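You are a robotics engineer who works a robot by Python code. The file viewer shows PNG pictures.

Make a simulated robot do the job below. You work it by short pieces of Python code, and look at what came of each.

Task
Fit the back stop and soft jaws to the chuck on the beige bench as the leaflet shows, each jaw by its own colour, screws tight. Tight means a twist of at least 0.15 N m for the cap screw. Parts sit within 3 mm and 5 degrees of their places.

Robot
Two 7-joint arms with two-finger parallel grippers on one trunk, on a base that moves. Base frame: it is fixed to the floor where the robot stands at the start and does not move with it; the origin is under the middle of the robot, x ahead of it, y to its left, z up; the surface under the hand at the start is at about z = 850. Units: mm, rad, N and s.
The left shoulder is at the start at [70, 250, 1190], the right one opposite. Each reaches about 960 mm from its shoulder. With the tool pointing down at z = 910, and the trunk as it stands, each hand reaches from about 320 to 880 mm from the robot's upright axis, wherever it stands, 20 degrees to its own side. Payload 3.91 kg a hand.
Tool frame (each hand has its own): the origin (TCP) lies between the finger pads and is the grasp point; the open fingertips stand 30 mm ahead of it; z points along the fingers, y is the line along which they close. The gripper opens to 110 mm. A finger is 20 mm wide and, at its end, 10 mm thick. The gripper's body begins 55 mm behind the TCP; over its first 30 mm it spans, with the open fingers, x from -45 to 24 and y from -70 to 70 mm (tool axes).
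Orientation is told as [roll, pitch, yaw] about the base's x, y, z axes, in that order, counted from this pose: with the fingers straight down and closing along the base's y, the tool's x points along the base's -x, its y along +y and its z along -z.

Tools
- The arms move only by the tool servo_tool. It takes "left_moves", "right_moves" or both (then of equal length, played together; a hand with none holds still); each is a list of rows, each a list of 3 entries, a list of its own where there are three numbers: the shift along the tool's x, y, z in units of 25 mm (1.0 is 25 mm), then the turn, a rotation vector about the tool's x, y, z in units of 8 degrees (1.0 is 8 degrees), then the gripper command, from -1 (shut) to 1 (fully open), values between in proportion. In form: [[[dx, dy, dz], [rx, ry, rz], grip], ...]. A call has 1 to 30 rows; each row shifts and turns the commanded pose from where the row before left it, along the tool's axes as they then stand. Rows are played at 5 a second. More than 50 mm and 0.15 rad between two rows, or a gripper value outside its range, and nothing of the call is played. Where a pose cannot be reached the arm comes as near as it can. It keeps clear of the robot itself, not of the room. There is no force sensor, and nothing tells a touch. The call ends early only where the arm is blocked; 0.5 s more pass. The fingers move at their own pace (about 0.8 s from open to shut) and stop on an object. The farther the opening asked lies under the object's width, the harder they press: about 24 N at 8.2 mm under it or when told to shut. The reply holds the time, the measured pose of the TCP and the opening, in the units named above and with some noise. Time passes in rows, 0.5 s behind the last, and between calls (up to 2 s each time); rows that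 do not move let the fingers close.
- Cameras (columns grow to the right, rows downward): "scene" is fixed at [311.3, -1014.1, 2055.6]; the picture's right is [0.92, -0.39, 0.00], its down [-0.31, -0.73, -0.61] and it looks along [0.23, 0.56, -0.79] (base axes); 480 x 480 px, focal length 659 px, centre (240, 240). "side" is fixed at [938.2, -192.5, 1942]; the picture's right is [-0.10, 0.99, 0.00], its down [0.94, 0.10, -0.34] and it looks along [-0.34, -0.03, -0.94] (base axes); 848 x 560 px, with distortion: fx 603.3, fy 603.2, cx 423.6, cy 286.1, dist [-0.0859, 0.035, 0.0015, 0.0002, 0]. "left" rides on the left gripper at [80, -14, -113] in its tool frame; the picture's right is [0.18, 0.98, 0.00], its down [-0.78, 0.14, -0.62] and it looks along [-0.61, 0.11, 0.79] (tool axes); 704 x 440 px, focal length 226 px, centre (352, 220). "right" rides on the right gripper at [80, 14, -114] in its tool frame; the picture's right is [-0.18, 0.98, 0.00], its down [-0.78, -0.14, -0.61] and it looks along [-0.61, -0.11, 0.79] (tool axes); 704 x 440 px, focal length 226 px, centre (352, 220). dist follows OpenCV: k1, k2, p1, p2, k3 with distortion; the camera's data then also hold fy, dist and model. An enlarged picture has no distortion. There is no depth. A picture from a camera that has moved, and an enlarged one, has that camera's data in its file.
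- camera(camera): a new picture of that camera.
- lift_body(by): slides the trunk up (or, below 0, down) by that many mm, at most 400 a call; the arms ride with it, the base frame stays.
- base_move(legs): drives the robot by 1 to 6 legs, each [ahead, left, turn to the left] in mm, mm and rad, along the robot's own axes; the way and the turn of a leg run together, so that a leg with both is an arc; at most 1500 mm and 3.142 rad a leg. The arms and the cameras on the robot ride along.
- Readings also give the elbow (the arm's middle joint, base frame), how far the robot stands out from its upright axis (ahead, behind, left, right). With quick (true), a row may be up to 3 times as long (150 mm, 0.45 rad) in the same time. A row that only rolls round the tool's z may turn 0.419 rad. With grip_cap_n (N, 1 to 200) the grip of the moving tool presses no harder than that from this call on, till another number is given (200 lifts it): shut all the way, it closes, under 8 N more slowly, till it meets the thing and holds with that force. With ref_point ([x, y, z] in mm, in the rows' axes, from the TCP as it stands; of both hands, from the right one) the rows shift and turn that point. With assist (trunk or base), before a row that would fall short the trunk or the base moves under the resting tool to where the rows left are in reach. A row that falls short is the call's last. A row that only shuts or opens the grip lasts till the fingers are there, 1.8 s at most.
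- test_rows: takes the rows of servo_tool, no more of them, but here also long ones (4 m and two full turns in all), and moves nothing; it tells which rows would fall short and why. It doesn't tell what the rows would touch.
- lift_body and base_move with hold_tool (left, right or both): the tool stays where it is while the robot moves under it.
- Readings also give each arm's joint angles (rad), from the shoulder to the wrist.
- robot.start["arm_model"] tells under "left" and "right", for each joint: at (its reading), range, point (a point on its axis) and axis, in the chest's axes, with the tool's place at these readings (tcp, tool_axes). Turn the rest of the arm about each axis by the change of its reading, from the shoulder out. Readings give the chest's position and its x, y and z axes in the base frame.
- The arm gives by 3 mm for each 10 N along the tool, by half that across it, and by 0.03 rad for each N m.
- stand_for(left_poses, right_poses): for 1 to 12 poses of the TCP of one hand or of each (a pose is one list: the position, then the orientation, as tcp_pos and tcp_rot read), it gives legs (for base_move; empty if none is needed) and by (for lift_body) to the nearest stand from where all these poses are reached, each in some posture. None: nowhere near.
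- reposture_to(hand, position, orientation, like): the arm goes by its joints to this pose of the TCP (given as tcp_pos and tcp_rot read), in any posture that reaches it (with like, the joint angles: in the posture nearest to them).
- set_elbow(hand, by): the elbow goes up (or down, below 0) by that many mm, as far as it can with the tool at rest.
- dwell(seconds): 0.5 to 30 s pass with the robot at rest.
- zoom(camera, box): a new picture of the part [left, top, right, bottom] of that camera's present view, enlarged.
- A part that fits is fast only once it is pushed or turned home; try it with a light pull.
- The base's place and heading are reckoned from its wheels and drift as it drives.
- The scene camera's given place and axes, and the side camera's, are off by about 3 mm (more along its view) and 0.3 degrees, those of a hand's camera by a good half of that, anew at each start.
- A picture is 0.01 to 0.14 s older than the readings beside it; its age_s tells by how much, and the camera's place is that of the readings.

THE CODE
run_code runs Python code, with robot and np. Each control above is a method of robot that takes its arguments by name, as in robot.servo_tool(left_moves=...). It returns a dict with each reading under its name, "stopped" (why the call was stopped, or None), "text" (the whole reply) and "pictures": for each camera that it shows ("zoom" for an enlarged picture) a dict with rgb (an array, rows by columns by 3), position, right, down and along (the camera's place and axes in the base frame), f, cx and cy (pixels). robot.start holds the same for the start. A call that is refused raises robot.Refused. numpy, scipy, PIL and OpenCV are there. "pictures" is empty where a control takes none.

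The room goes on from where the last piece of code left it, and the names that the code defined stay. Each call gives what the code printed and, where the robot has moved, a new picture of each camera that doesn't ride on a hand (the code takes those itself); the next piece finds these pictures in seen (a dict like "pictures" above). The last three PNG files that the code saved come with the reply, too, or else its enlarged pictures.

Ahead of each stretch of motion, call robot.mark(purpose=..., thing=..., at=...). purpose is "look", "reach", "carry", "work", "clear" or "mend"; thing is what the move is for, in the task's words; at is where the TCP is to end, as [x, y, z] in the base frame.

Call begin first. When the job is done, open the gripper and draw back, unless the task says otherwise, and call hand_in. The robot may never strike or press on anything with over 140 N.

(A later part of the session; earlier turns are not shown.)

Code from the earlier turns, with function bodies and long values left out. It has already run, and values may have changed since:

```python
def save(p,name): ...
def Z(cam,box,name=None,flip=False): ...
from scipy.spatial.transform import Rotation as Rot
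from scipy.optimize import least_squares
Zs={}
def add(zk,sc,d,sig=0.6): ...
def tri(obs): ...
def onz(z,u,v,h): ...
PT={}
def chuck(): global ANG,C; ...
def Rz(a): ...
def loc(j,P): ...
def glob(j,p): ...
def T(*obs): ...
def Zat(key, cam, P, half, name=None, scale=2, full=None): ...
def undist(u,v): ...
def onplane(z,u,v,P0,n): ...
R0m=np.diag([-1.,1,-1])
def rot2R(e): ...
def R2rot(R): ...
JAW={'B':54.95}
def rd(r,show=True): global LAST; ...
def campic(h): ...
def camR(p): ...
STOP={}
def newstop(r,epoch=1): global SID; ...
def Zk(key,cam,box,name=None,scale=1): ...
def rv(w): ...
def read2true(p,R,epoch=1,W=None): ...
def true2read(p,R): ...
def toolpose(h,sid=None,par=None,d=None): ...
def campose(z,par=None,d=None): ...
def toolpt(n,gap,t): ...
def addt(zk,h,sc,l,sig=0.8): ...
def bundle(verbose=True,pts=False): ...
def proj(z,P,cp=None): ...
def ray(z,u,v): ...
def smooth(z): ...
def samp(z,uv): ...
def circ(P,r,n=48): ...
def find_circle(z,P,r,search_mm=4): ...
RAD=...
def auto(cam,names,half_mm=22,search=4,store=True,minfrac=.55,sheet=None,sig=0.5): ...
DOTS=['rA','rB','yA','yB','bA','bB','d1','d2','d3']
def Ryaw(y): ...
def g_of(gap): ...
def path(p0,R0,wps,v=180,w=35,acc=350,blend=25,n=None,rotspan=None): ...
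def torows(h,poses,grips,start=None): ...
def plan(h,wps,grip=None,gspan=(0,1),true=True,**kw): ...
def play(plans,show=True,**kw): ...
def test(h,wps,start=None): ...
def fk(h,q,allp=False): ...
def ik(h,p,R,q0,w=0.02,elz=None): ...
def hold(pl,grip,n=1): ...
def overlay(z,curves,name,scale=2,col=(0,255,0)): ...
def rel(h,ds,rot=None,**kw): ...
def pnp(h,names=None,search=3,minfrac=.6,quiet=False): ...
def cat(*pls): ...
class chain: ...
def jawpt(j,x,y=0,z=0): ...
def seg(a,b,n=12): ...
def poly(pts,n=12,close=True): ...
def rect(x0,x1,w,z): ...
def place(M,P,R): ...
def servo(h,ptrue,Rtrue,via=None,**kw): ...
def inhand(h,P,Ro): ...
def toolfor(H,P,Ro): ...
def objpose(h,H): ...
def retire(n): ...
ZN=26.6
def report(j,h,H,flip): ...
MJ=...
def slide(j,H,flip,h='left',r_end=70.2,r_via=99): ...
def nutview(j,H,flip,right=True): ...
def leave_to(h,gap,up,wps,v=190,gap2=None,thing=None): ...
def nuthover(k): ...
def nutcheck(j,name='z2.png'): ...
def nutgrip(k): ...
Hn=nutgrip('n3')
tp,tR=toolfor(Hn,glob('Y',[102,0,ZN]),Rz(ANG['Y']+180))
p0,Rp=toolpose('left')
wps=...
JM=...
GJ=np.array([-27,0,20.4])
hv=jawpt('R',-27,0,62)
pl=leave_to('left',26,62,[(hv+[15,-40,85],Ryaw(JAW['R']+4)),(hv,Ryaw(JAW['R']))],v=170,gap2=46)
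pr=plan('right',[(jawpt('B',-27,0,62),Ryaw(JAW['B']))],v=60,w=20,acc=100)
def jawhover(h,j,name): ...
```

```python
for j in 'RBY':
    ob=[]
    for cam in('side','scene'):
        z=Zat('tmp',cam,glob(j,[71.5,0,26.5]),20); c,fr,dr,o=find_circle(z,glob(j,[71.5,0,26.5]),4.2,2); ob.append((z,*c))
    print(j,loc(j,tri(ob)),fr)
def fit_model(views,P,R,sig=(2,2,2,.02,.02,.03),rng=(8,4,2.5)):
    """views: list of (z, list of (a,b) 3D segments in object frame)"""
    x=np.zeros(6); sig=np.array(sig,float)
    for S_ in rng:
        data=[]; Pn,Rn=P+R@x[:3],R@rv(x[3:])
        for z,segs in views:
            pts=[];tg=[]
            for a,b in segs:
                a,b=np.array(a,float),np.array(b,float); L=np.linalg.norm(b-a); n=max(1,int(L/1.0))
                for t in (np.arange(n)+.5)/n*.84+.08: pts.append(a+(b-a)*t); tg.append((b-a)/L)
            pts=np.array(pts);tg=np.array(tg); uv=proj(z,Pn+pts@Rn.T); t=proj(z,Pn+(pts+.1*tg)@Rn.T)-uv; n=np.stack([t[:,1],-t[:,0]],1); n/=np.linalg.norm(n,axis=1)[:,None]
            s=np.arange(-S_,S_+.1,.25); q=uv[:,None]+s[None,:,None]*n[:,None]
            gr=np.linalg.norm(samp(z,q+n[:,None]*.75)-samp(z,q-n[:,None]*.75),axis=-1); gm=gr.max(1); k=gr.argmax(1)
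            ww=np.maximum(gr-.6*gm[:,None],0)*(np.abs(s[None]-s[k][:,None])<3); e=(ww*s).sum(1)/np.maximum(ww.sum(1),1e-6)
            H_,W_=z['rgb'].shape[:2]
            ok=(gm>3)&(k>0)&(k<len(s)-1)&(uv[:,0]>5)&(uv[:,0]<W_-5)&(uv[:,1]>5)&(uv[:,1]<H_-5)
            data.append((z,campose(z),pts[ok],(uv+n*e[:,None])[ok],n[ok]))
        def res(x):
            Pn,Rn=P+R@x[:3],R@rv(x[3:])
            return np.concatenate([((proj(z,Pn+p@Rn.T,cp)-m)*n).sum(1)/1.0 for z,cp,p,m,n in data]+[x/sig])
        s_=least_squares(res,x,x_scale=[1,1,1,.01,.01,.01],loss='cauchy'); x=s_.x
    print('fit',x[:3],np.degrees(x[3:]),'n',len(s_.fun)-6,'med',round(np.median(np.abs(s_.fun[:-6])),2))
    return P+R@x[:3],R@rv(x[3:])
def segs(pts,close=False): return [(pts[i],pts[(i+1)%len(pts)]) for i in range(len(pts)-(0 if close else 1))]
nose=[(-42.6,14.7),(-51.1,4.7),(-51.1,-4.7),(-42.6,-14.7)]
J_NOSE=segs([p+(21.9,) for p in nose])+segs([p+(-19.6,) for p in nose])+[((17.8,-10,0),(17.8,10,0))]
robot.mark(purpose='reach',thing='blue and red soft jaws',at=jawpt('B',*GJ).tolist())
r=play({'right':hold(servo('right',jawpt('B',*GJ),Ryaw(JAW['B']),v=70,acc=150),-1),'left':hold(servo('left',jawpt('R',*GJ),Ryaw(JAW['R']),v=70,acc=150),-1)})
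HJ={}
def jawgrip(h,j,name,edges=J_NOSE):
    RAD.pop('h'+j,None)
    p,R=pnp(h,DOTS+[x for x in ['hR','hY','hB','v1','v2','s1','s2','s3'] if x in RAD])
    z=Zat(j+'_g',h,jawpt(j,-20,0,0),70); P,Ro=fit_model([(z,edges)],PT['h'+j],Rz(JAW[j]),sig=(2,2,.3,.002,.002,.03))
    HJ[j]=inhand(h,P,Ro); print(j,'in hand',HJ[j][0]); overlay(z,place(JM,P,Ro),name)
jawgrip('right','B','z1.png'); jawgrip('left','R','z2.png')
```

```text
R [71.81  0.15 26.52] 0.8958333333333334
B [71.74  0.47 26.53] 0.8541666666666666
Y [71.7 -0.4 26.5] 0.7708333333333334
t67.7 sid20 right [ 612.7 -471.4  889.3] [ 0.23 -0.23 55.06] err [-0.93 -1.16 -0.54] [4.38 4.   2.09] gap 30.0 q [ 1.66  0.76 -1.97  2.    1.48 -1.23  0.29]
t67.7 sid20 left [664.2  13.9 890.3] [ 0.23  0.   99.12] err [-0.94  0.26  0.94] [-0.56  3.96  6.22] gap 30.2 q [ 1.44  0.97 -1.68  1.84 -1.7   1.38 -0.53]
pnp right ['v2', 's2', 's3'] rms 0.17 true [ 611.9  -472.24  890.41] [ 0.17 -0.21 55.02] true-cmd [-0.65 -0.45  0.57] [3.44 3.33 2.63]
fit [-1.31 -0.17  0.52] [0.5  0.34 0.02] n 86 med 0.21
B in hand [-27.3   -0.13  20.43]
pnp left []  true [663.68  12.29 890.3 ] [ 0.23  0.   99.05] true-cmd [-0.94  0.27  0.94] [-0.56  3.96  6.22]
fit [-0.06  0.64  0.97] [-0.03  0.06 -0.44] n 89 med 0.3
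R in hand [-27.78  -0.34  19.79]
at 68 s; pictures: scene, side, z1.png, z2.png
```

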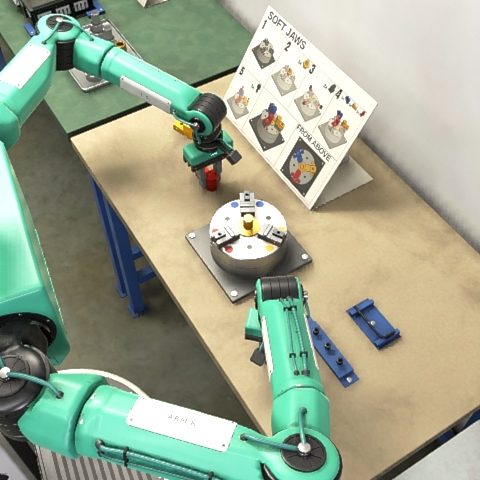

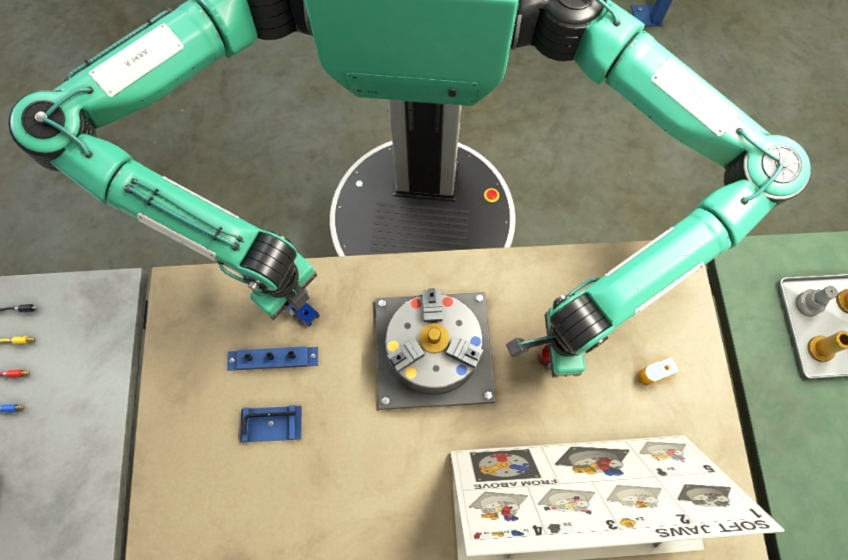

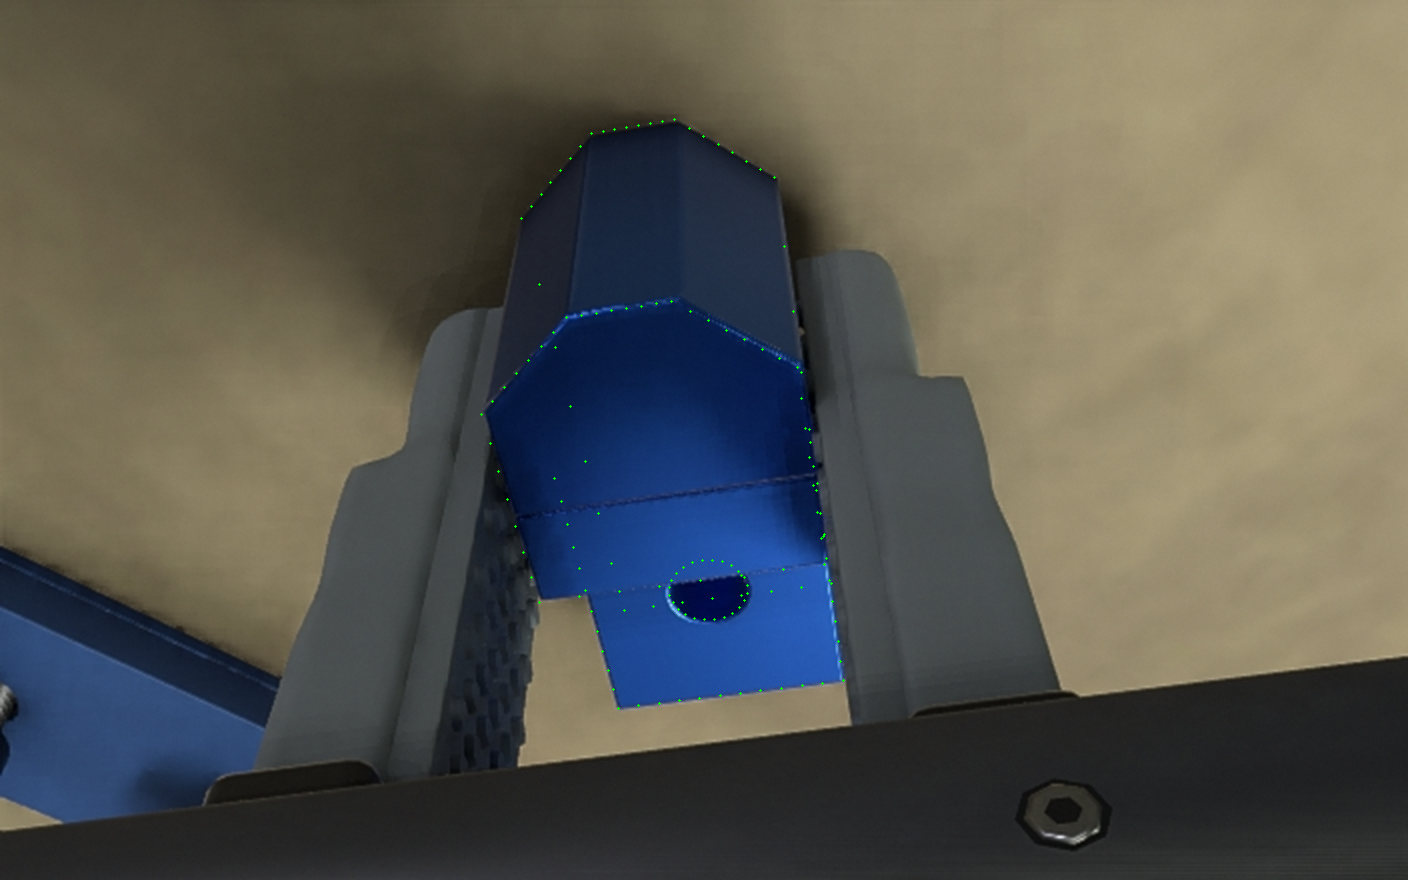

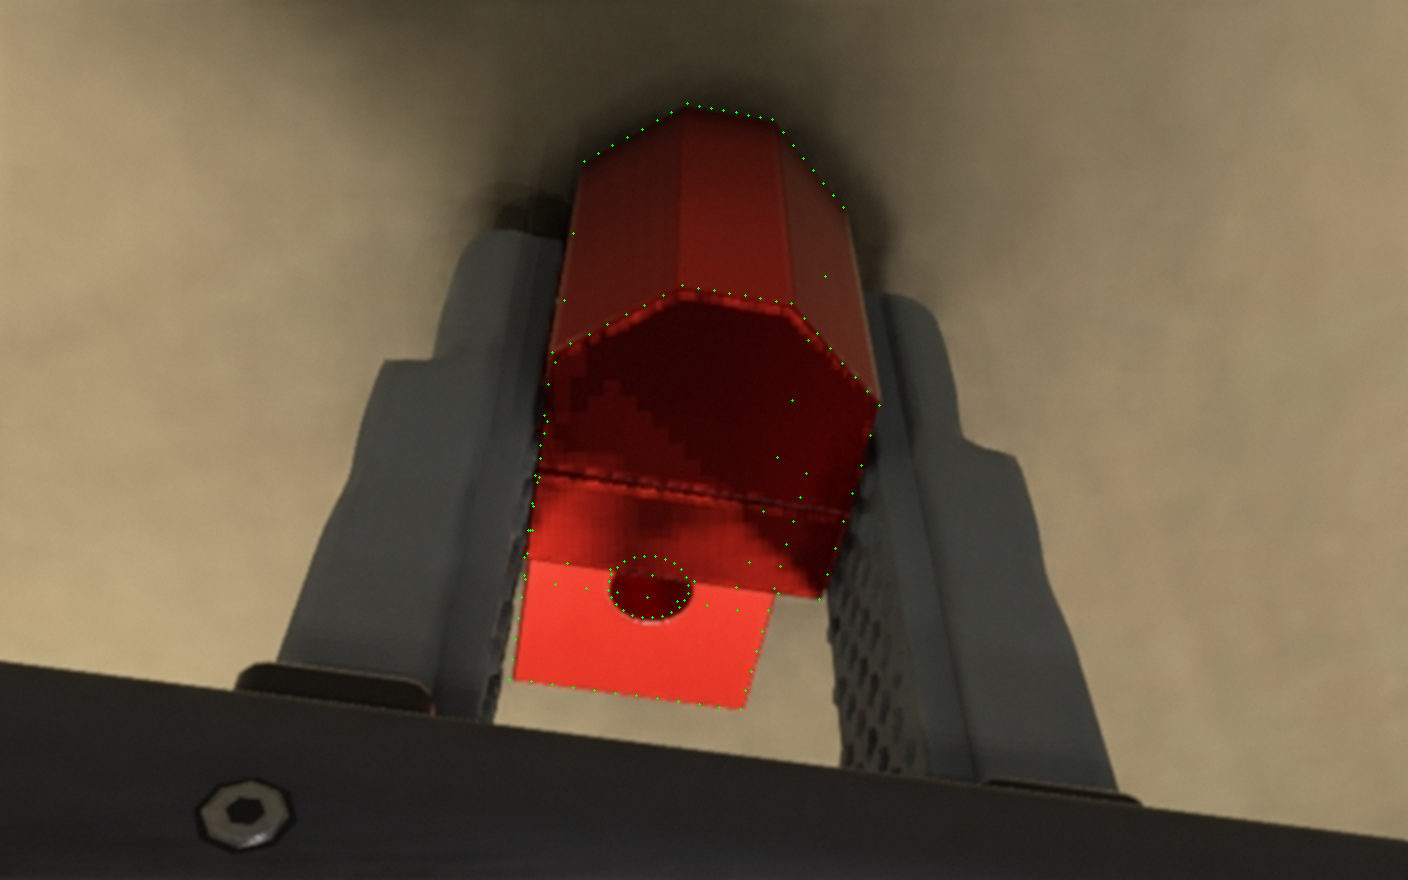

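```python
import inspect
def fit_model(views,P,R,free=(0,1,5),rng=(8,4,2.5)):
    x=np.zeros(6); free=list(free); sc=np.array([1,1,1,.01,.01,.01])
    def full(y): v=np.zeros(6); v[free]=y; return v
    for S_ in rng:
        data=[]; Pn,Rn=P+R@x[:3],R@rv(x[3:])
        for z,sg in views:
            pts=[];tg=[]
            for a,b in sg:
                a,b=np.array(a,float),np.array(b,float); L=np.linalg.norm(b-a); n=max(1,int(L/.8))
                for t in (np.arange(n)+.5)/n*.84+.08: pts.append(a+(b-a)*t); tg.append((b-a)/L)
            pts=np.array(pts);tg=np.array(tg); uv=proj(z,Pn+pts@Rn.T); t=proj(z,Pn+(pts+.1*tg)@Rn.T)-uv; n=np.stack([t[:,1],-t[:,0]],1); n/=np.linalg.norm(n,axis=1)[:,None]
            s=np.arange(-S_,S_+.1,.25); q=uv[:,None]+s[None,:,None]*n[:,None]
            gr=np.linalg.norm(samp(z,q+n[:,None]*.75)-samp(z,q-n[:,None]*.75),axis=-1); gm=gr.max(1); k=gr.argmax(1)
            ww=np.maximum(gr-.6*gm[:,None],0)*(np.abs(s[None]-s[k][:,None])<3); e=(ww*s).sum(1)/np.maximum(ww.sum(1),1e-6)
            H_,W_=z['rgb'].shape[:2]
            ok=(gm>3)&(k>0)&(k<len(s)-1)&(uv[:,0]>5)&(uv[:,0]<W_-5)&(uv[:,1]>5)&(uv[:,1]<H_-5)
            data.append((z,campose(z),pts[ok],(uv+n*e[:,None])[ok],n[ok]))
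        def res(y):
            v=full(y); Pn,Rn=P+R@v[:3],R@rv(v[3:])
            return np.concatenate([((proj(z,Pn+p@Rn.T,cp)-m)*n).sum(1) for z,cp,p,m,n in data]+[y/sc[free]/3])
        s_=least_squares(res,x[free],x_scale=sc[free],loss='soft_l1'); x=full(s_.x)
    print('fit',x[:3],np.degrees(x[3:]),'n',len(s_.fun),'med',round(np.median(np.abs(s_.fun)),2))
    return P+R@x[:3],R@rv(x[3:])
for h,j in(('right','B'),('left','R')):
    P,Ro=fit_model([(Zs[j+'_g'],J_NOSE)],PT['h'+j],Rz(JAW[j])); HJ[j]=inhand(h,P,Ro); print(HJ[j][0],np.degrees(Rot.from_matrix(R0m@HJ[j][1]).as_rotvec()))
RJ=71.7; ZJ=36.9
tp,tR=toolfor(HJ['B'],glob('B',[RJ,0,ZJ+13]),Rz(ANG['B'])); p0,Rp=toolpose('right')
robot.mark(purpose='carry',thing='blue soft jaw',at=(tp-[0,0,13]).tolist())
r=play({'right':plan('right',[(np.r_[p0[:2]+[5,15],1040],Rp),(tp+[0,0,32],tR),(tp,tR)],v=170,acc=280,blend=28)})
def jawview(h,j,edges=J_NOSE,name='z1.png',refit=True):
    pnp(h,minfrac=.5); P,Ro=report(j,h,HJ[j],0)
    z=Zat(j+'_v',h,P+Ro@[-20,0,0],80)
    if refit:
        P,Ro=fit_model([(z,edges)],P,Ro); HJ[j]=inhand(h,P,Ro); report(j,h,HJ[j],0)
    overlay(z,place(JM,P,Ro)+place(MJ[:1],C,Rz(ANG[j])),name); return P,Ro
P,Ro=jawview('right','B')
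Zat('sd','side',P,20,'z2.png'); Zat('sc','scene',P-[0,0,15],25,'z3.png')
```

```text
fit [-0.98 -0.86  0.  ] [ 0.    0.   -0.94] n 114 med 0.43
[-27.63  -0.82  20.95] [-0.17  0.21 -1.02]
fit [0.45 0.67 0.  ] [ 0.    0.   -0.58] n 110 med 0.86
[-28.29  -0.32  20.76] [-0.23 -0.   -0.59]
t72.4 sid21 right [ 686.3 -163.7 1001.5] [ 0.46 -0.29 69.9 ] err [-1.42 -1.08 -1.1 ] [ 3.04  4.3  -2.41] gap 30.0 q [ 1.73  0.   -1.76  1.35  1.78 -1.41  0.09]
pnp right ['rB', 'yA', 'yB', 'd1', 'd2', 'd3'] rms 0.34 true [ 686.68 -164.85 1002.51] [ 0.47 -0.3  69.89] true-cmd [-0.32 -0.59 -0.09] [ 3.34  4.47 -1.49]
obj in slot frame [71.07  0.15 49.85] rot deg [ 0.31 -0.09 -0.09]
fit [-0.16  0.63  0.  ] [0.  0.  0.9] n 108 med 0.43
obj in slot frame [70.91  0.78 49.85] rot deg [ 0.31 -0.09  0.81]
at 72 s; pictures: scene, side, z1.png, z2.png, z3.png
```

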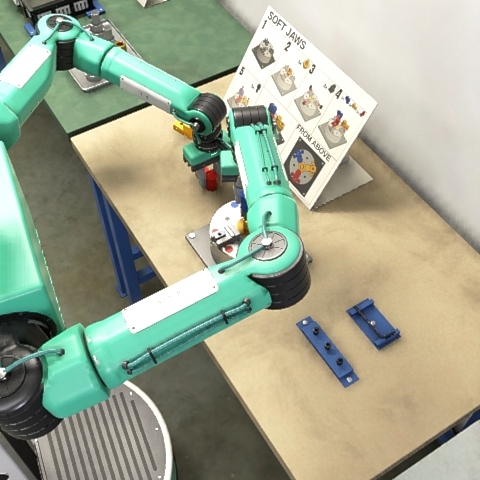

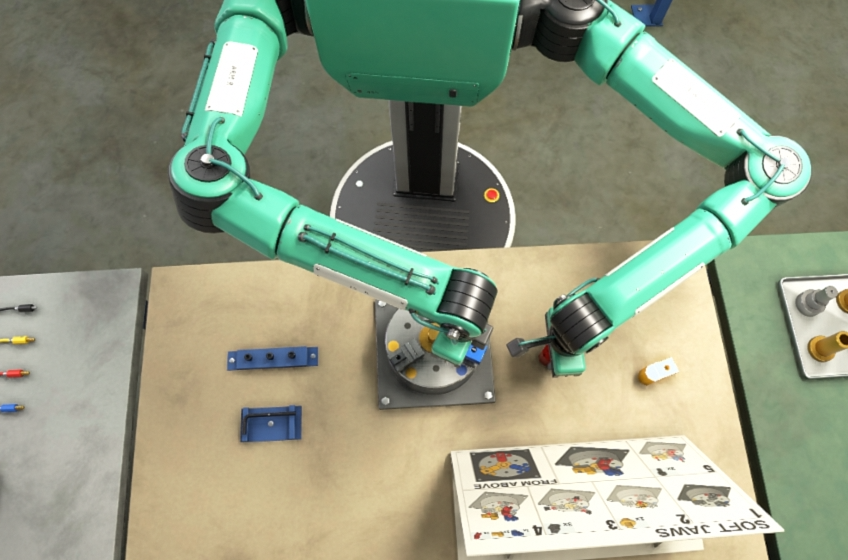

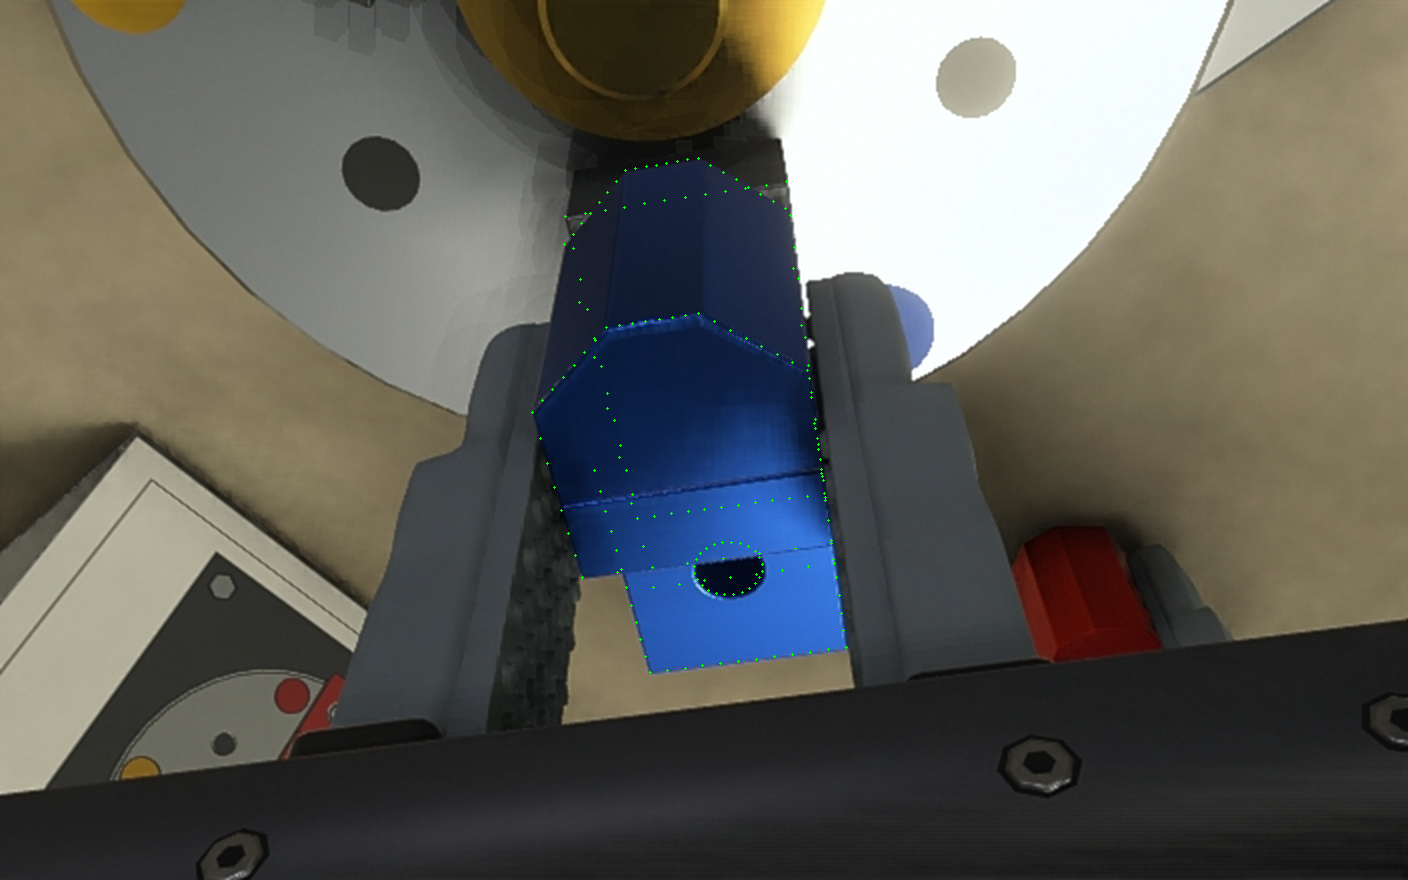

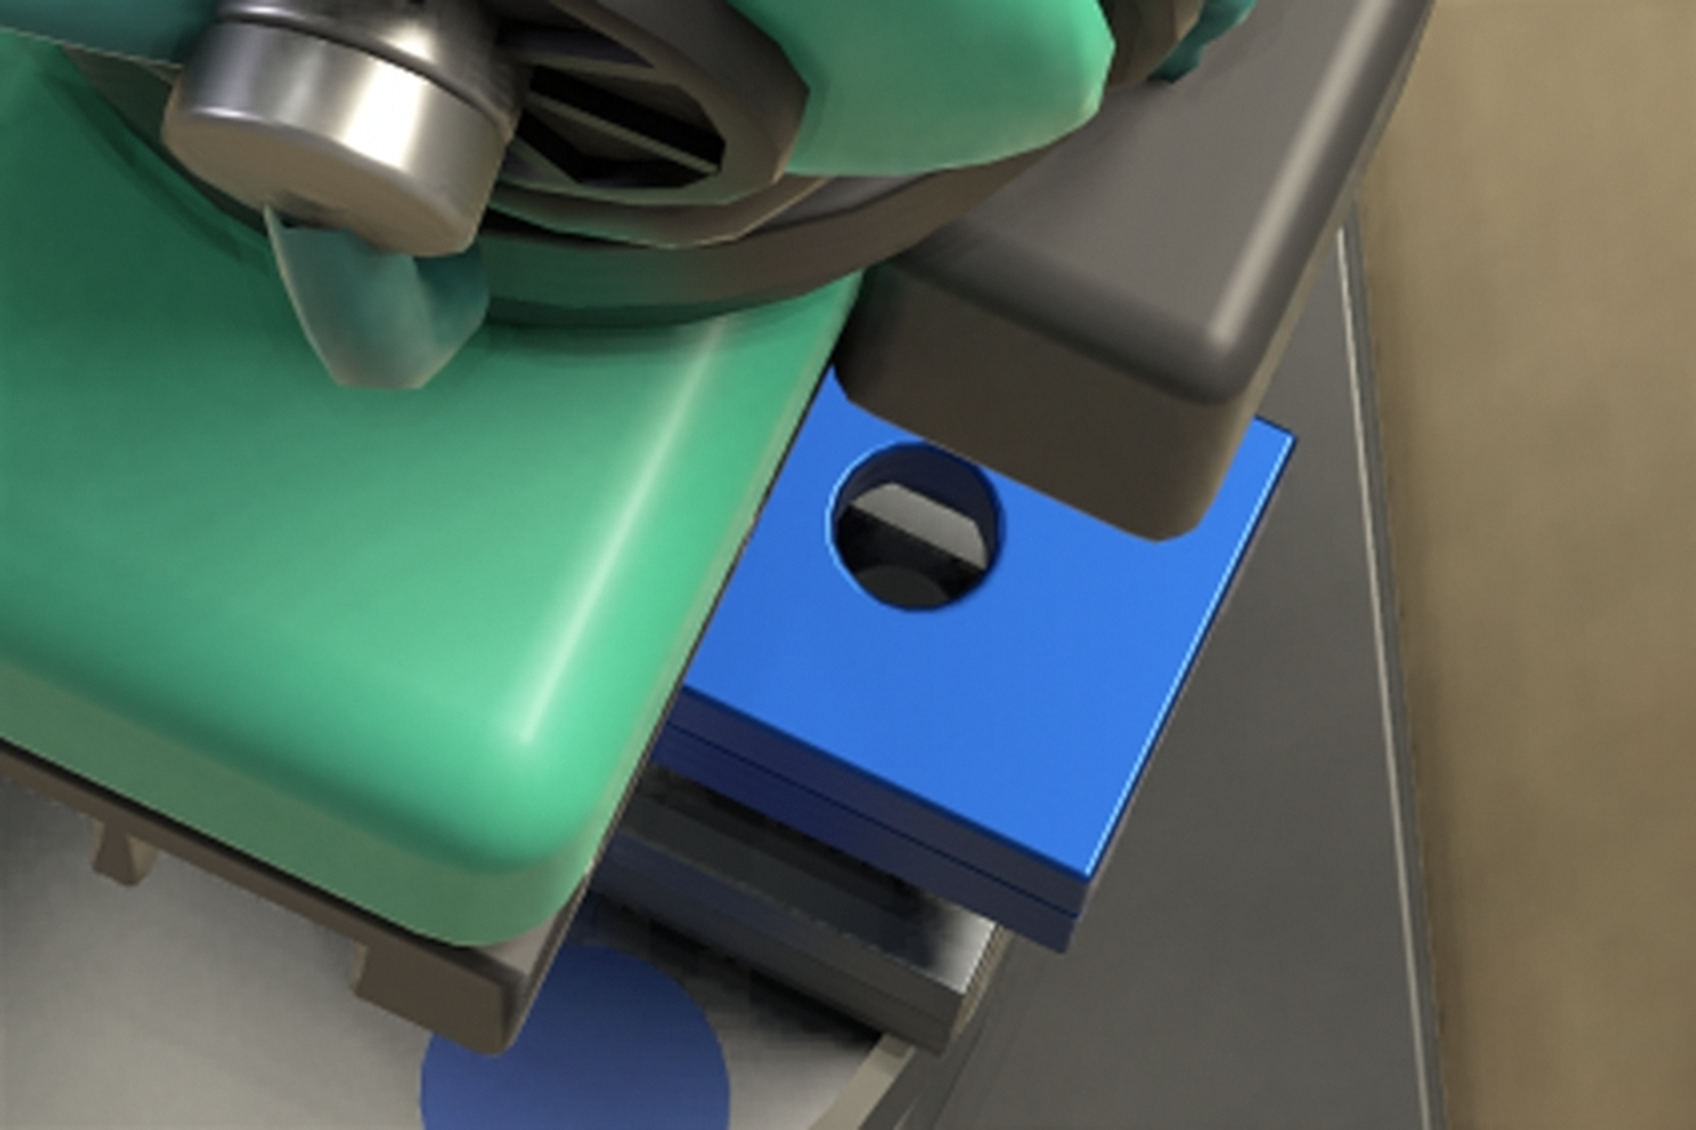

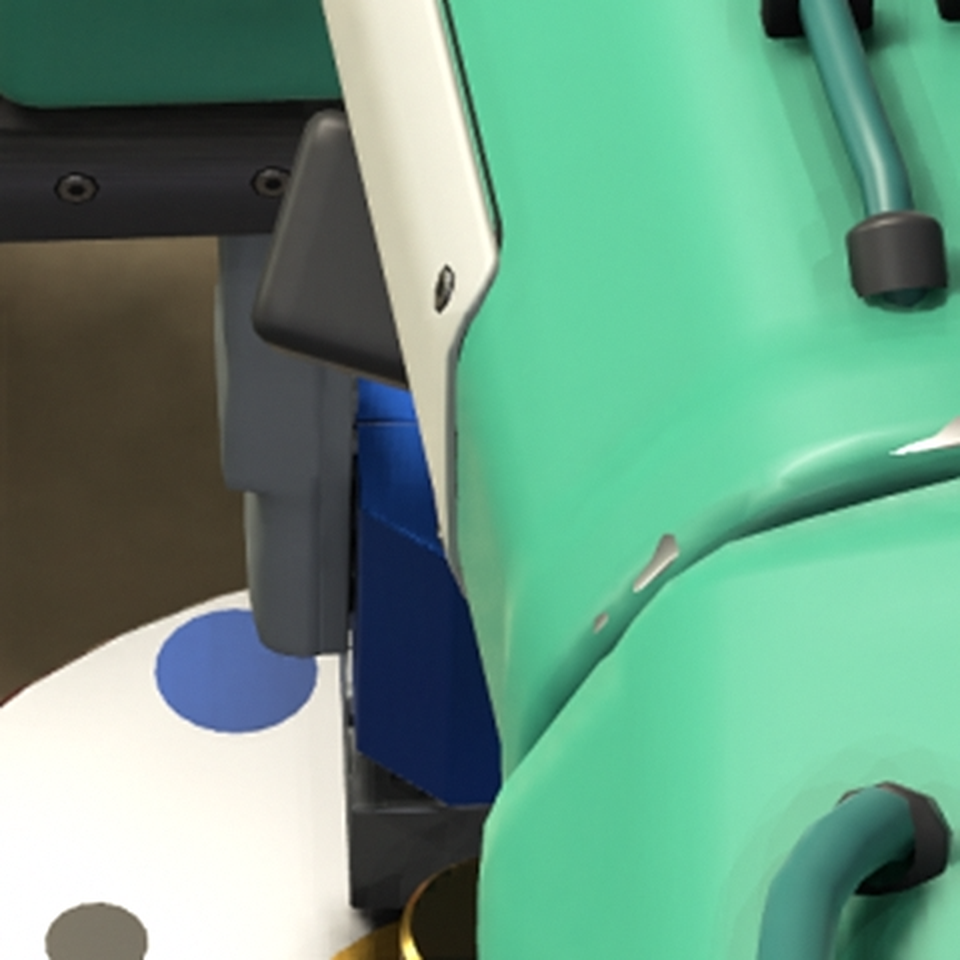

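```python
z=Zs['sd']; c,fr,dr,o=find_circle(z,P,4.9,2); print(loc('B',onz(z,*c,P[2])),fr,dr)
for uv in [(1296,437),(1089,878),(684,688)]: print(loc('B',onz(z,uv[0]/2,uv[1]/2,P[2])))
for uv in [(963,993)]: print(loc('B',onz(z,uv[0]/2,uv[1]/2,C[2]+17.3)))
print(HJ['B'][0],np.degrees(Rot.from_matrix(R0m@HJ['B'][1]).as_rotvec()))
auto('side',['rA','yA','yB','d3','bB'],search=2,store=False)
```

```text
[71.26  0.84 49.85] 0.6666666666666666 0.09165561396131348
[88.78 15.65 49.85]
[ 89.05 -13.64  49.85]
[ 63.21 -14.04  49.85]
[ 84.64 -15.54  17.3 ]
[-27.49  -0.19  20.96] [-0.17  0.21 -0.12]
side rA:NO 0.06 dr-0.02 [-2.1  2.1]; yA:ok 0.81 dr0.09 [-0.   0.1]; yB:ok 0.81 dr-0.07 [0.  0.1]; d3:ok 1.00 dr0.08 [ 0.1 -0. ]; bB:ok 0.75 dr0.03 [0. 0.]
at 72 s; pictures: 515_zoom.png, 516_zoom.png, 517_zoom.png
```

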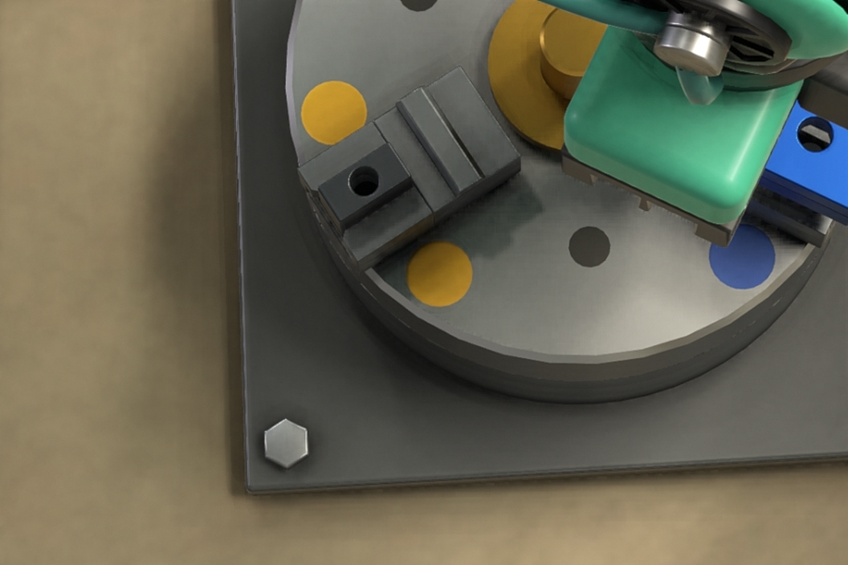

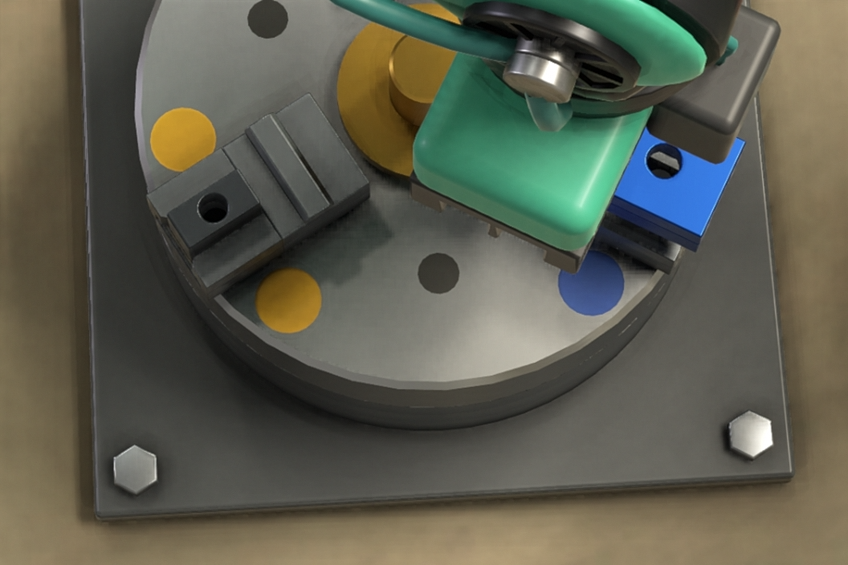

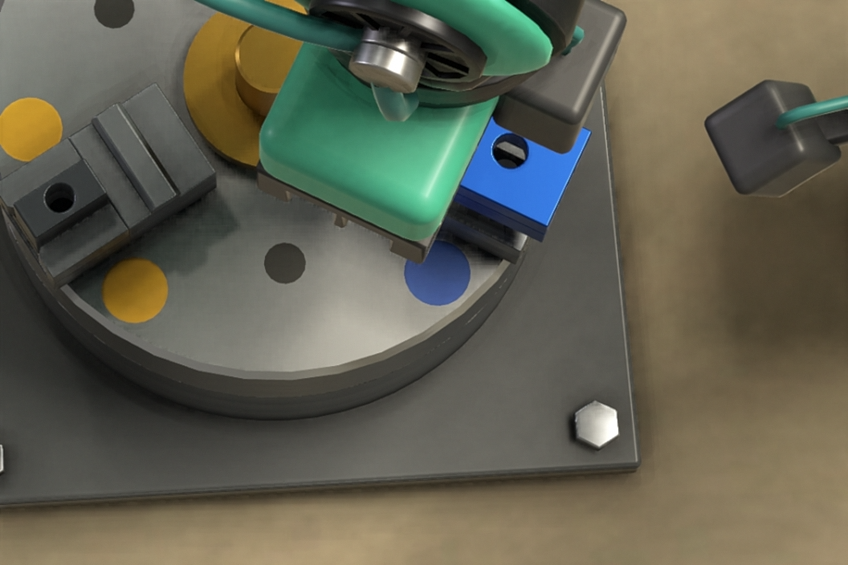

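```python
def lower(h,j,r=71.6,y=0,press=1.5,zv=3):
    Ro=Rz(ANG[j]); P,_=objpose(h,HJ[j]); z0=loc(j,P)[2]
    t1,tR=toolfor(HJ[j],glob(j,[r,y,z0-zv]),Ro); t2,_=toolfor(HJ[j],glob(j,[r,y,ZJ-press]),Ro)
    return play({h:servo(h,t2,tR,via=[t1],v=14,w=8,acc=50,blend=1)})
r=lower('right','B',r=71.5,y=.15)
P,Ro=jawview('right','B'); z=Zat('sd','side',P,20); c,fr,dr,o=find_circle(z,P,4.9,2); print(loc('B',onz(z,*c,P[2])),fr,dr); overlay(z,place(JM,P,Ro)+place(MJ[:1],C,Rz(ANG['B'])),'z2.png',1.5)
```

```text
t73.9 sid22 right [ 686.4 -162.8  989.2] [ 0.   -0.17 69.44] err [-1.66 -0.71  1.01] [1.8  1.91 3.72] gap 30.0 q [ 1.72 -0.01 -1.78  1.35  1.76 -1.4   0.11]
pnp right ['rB', 'yA', 'yB', 'd1', 'd2', 'd3'] rms 0.37 true [ 686.47 -163.99  990.26] [ 0.   -0.16 69.33] true-cmd [-0.87 -0.25  2.07] [1.61 1.98 2.92]
obj in slot frame [71.6   0.84 37.54] rot deg [-0.17  0.05  0.25]
fit [ 0.05 -0.12  0.  ] [ 0.    0.   -0.03] n 111 med 0.5
obj in slot frame [71.65  0.73 37.54] rot deg [-0.17  0.05  0.23]
[72.    0.93 37.54] 0.8541666666666666 0.07373777192734905
at 74 s; pictures: scene, side, z1.png, z2.png
```

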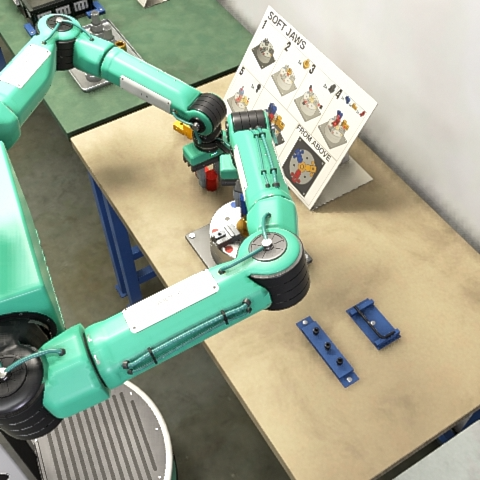

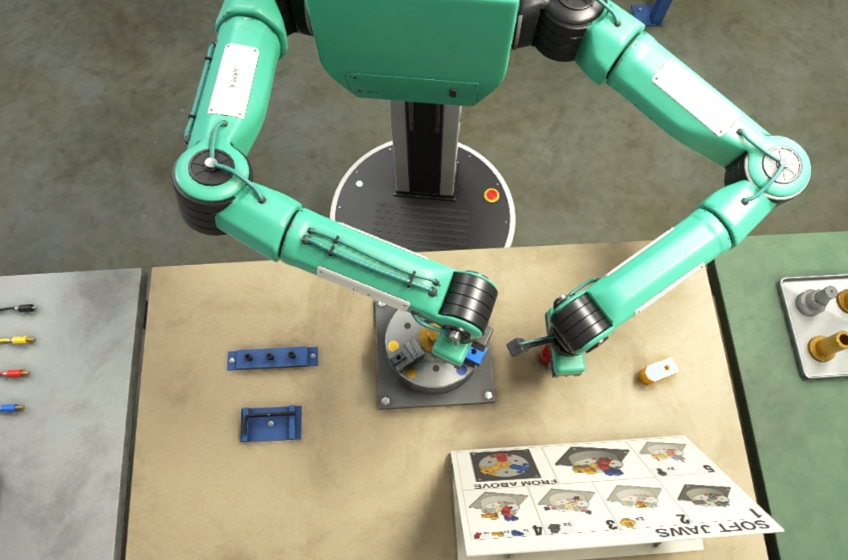

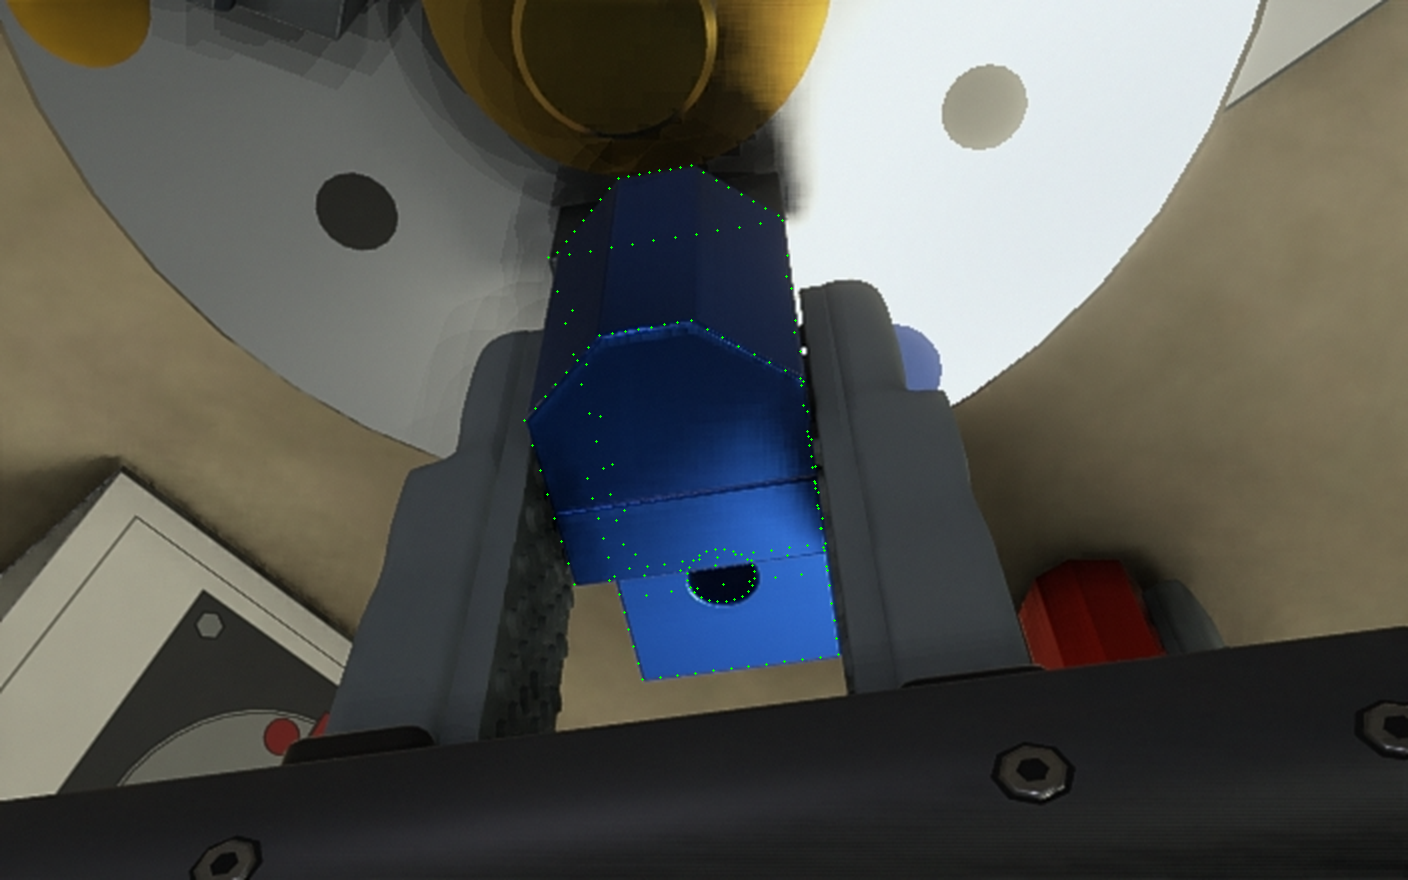

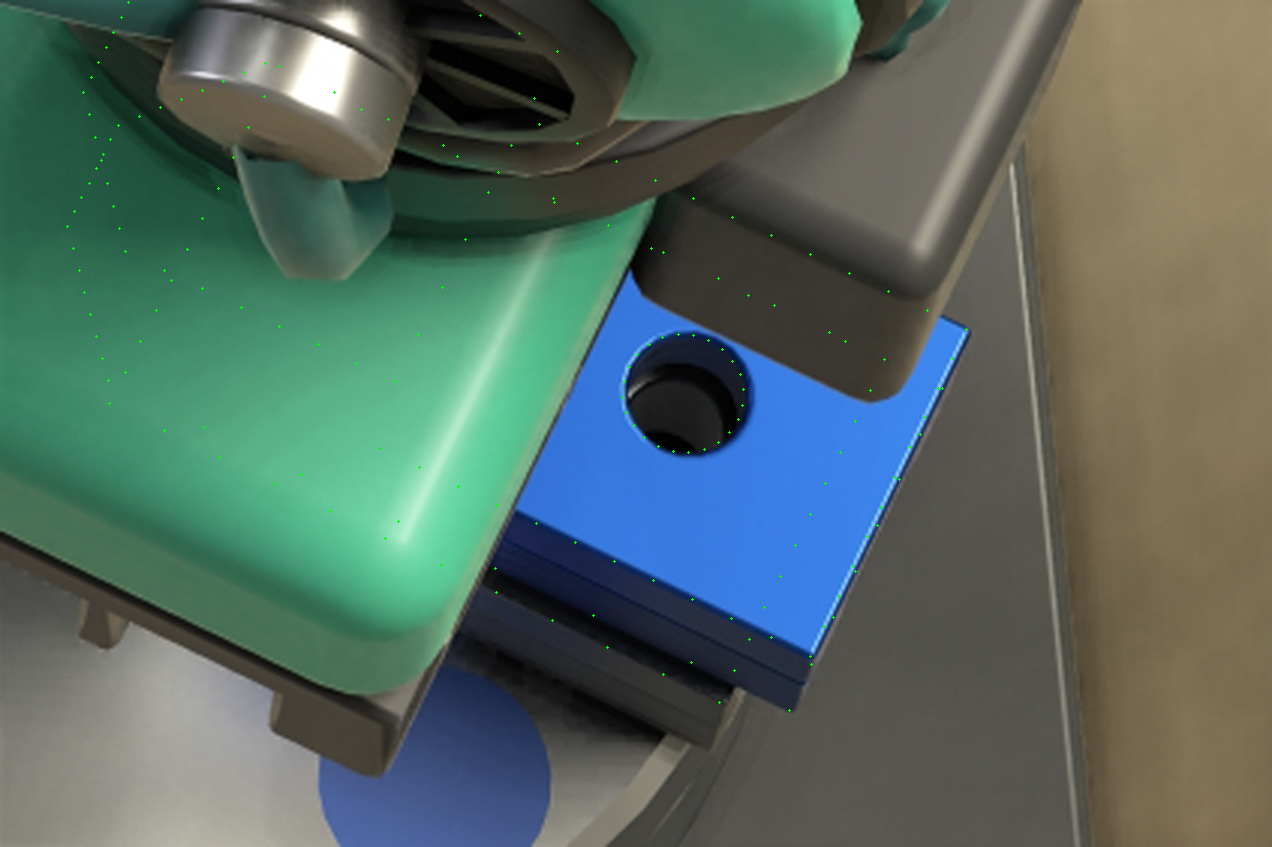

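```python
robot.mark(purpose='work',thing='blue soft jaw',at=(toolpose('right')[0]).tolist())
r=play({'right':rel('right',[Rz(ANG['B'])@[-.2,-.9,-1.5]],v=8,acc=40)})
P,Ro=jawview('right','B'); z=Zat('sd','side',P,20); c,fr,dr,o=find_circle(z,P,4.9,2); print(loc('B',onz(z,*c,P[2])),fr,dr); overlay(z,place(JM,P,Ro)+place(MJ[:1],C,Rz(ANG['B'])),'z2.png',1.5)
```

```text
t74.6 sid23 right [ 686.6 -162.7  989.2] [ 0.   -0.17 69.56] err [-2.23 -0.1   2.51] [1.79 1.92 5.72] gap 30.0 q [ 1.71 -0.01 -1.77  1.34  1.76 -1.4   0.11]
pnp right ['rB', 'yA', 'yB', 'd1', 'd2', 'd3'] rms 0.40 true [ 686.64 -163.89  990.22] [ 0.03 -0.17 69.38] true-cmd [-1.46  0.35  3.53] [2.02 2.41 3.85]
obj in slot frame [71.81  0.64 37.5 ] rot deg [-0.14  0.03  0.28]
fit [-0.09  0.35  0.  ] [0.   0.   0.31] n 109 med 0.39
obj in slot frame [71.72  0.99 37.5 ] rot deg [-0.14  0.03  0.59]
[72.14  0.83 37.5 ] 0.8333333333333334 0.06877711850120347
at 75 s; pictures: scene, side, z1.png, z2.png
```

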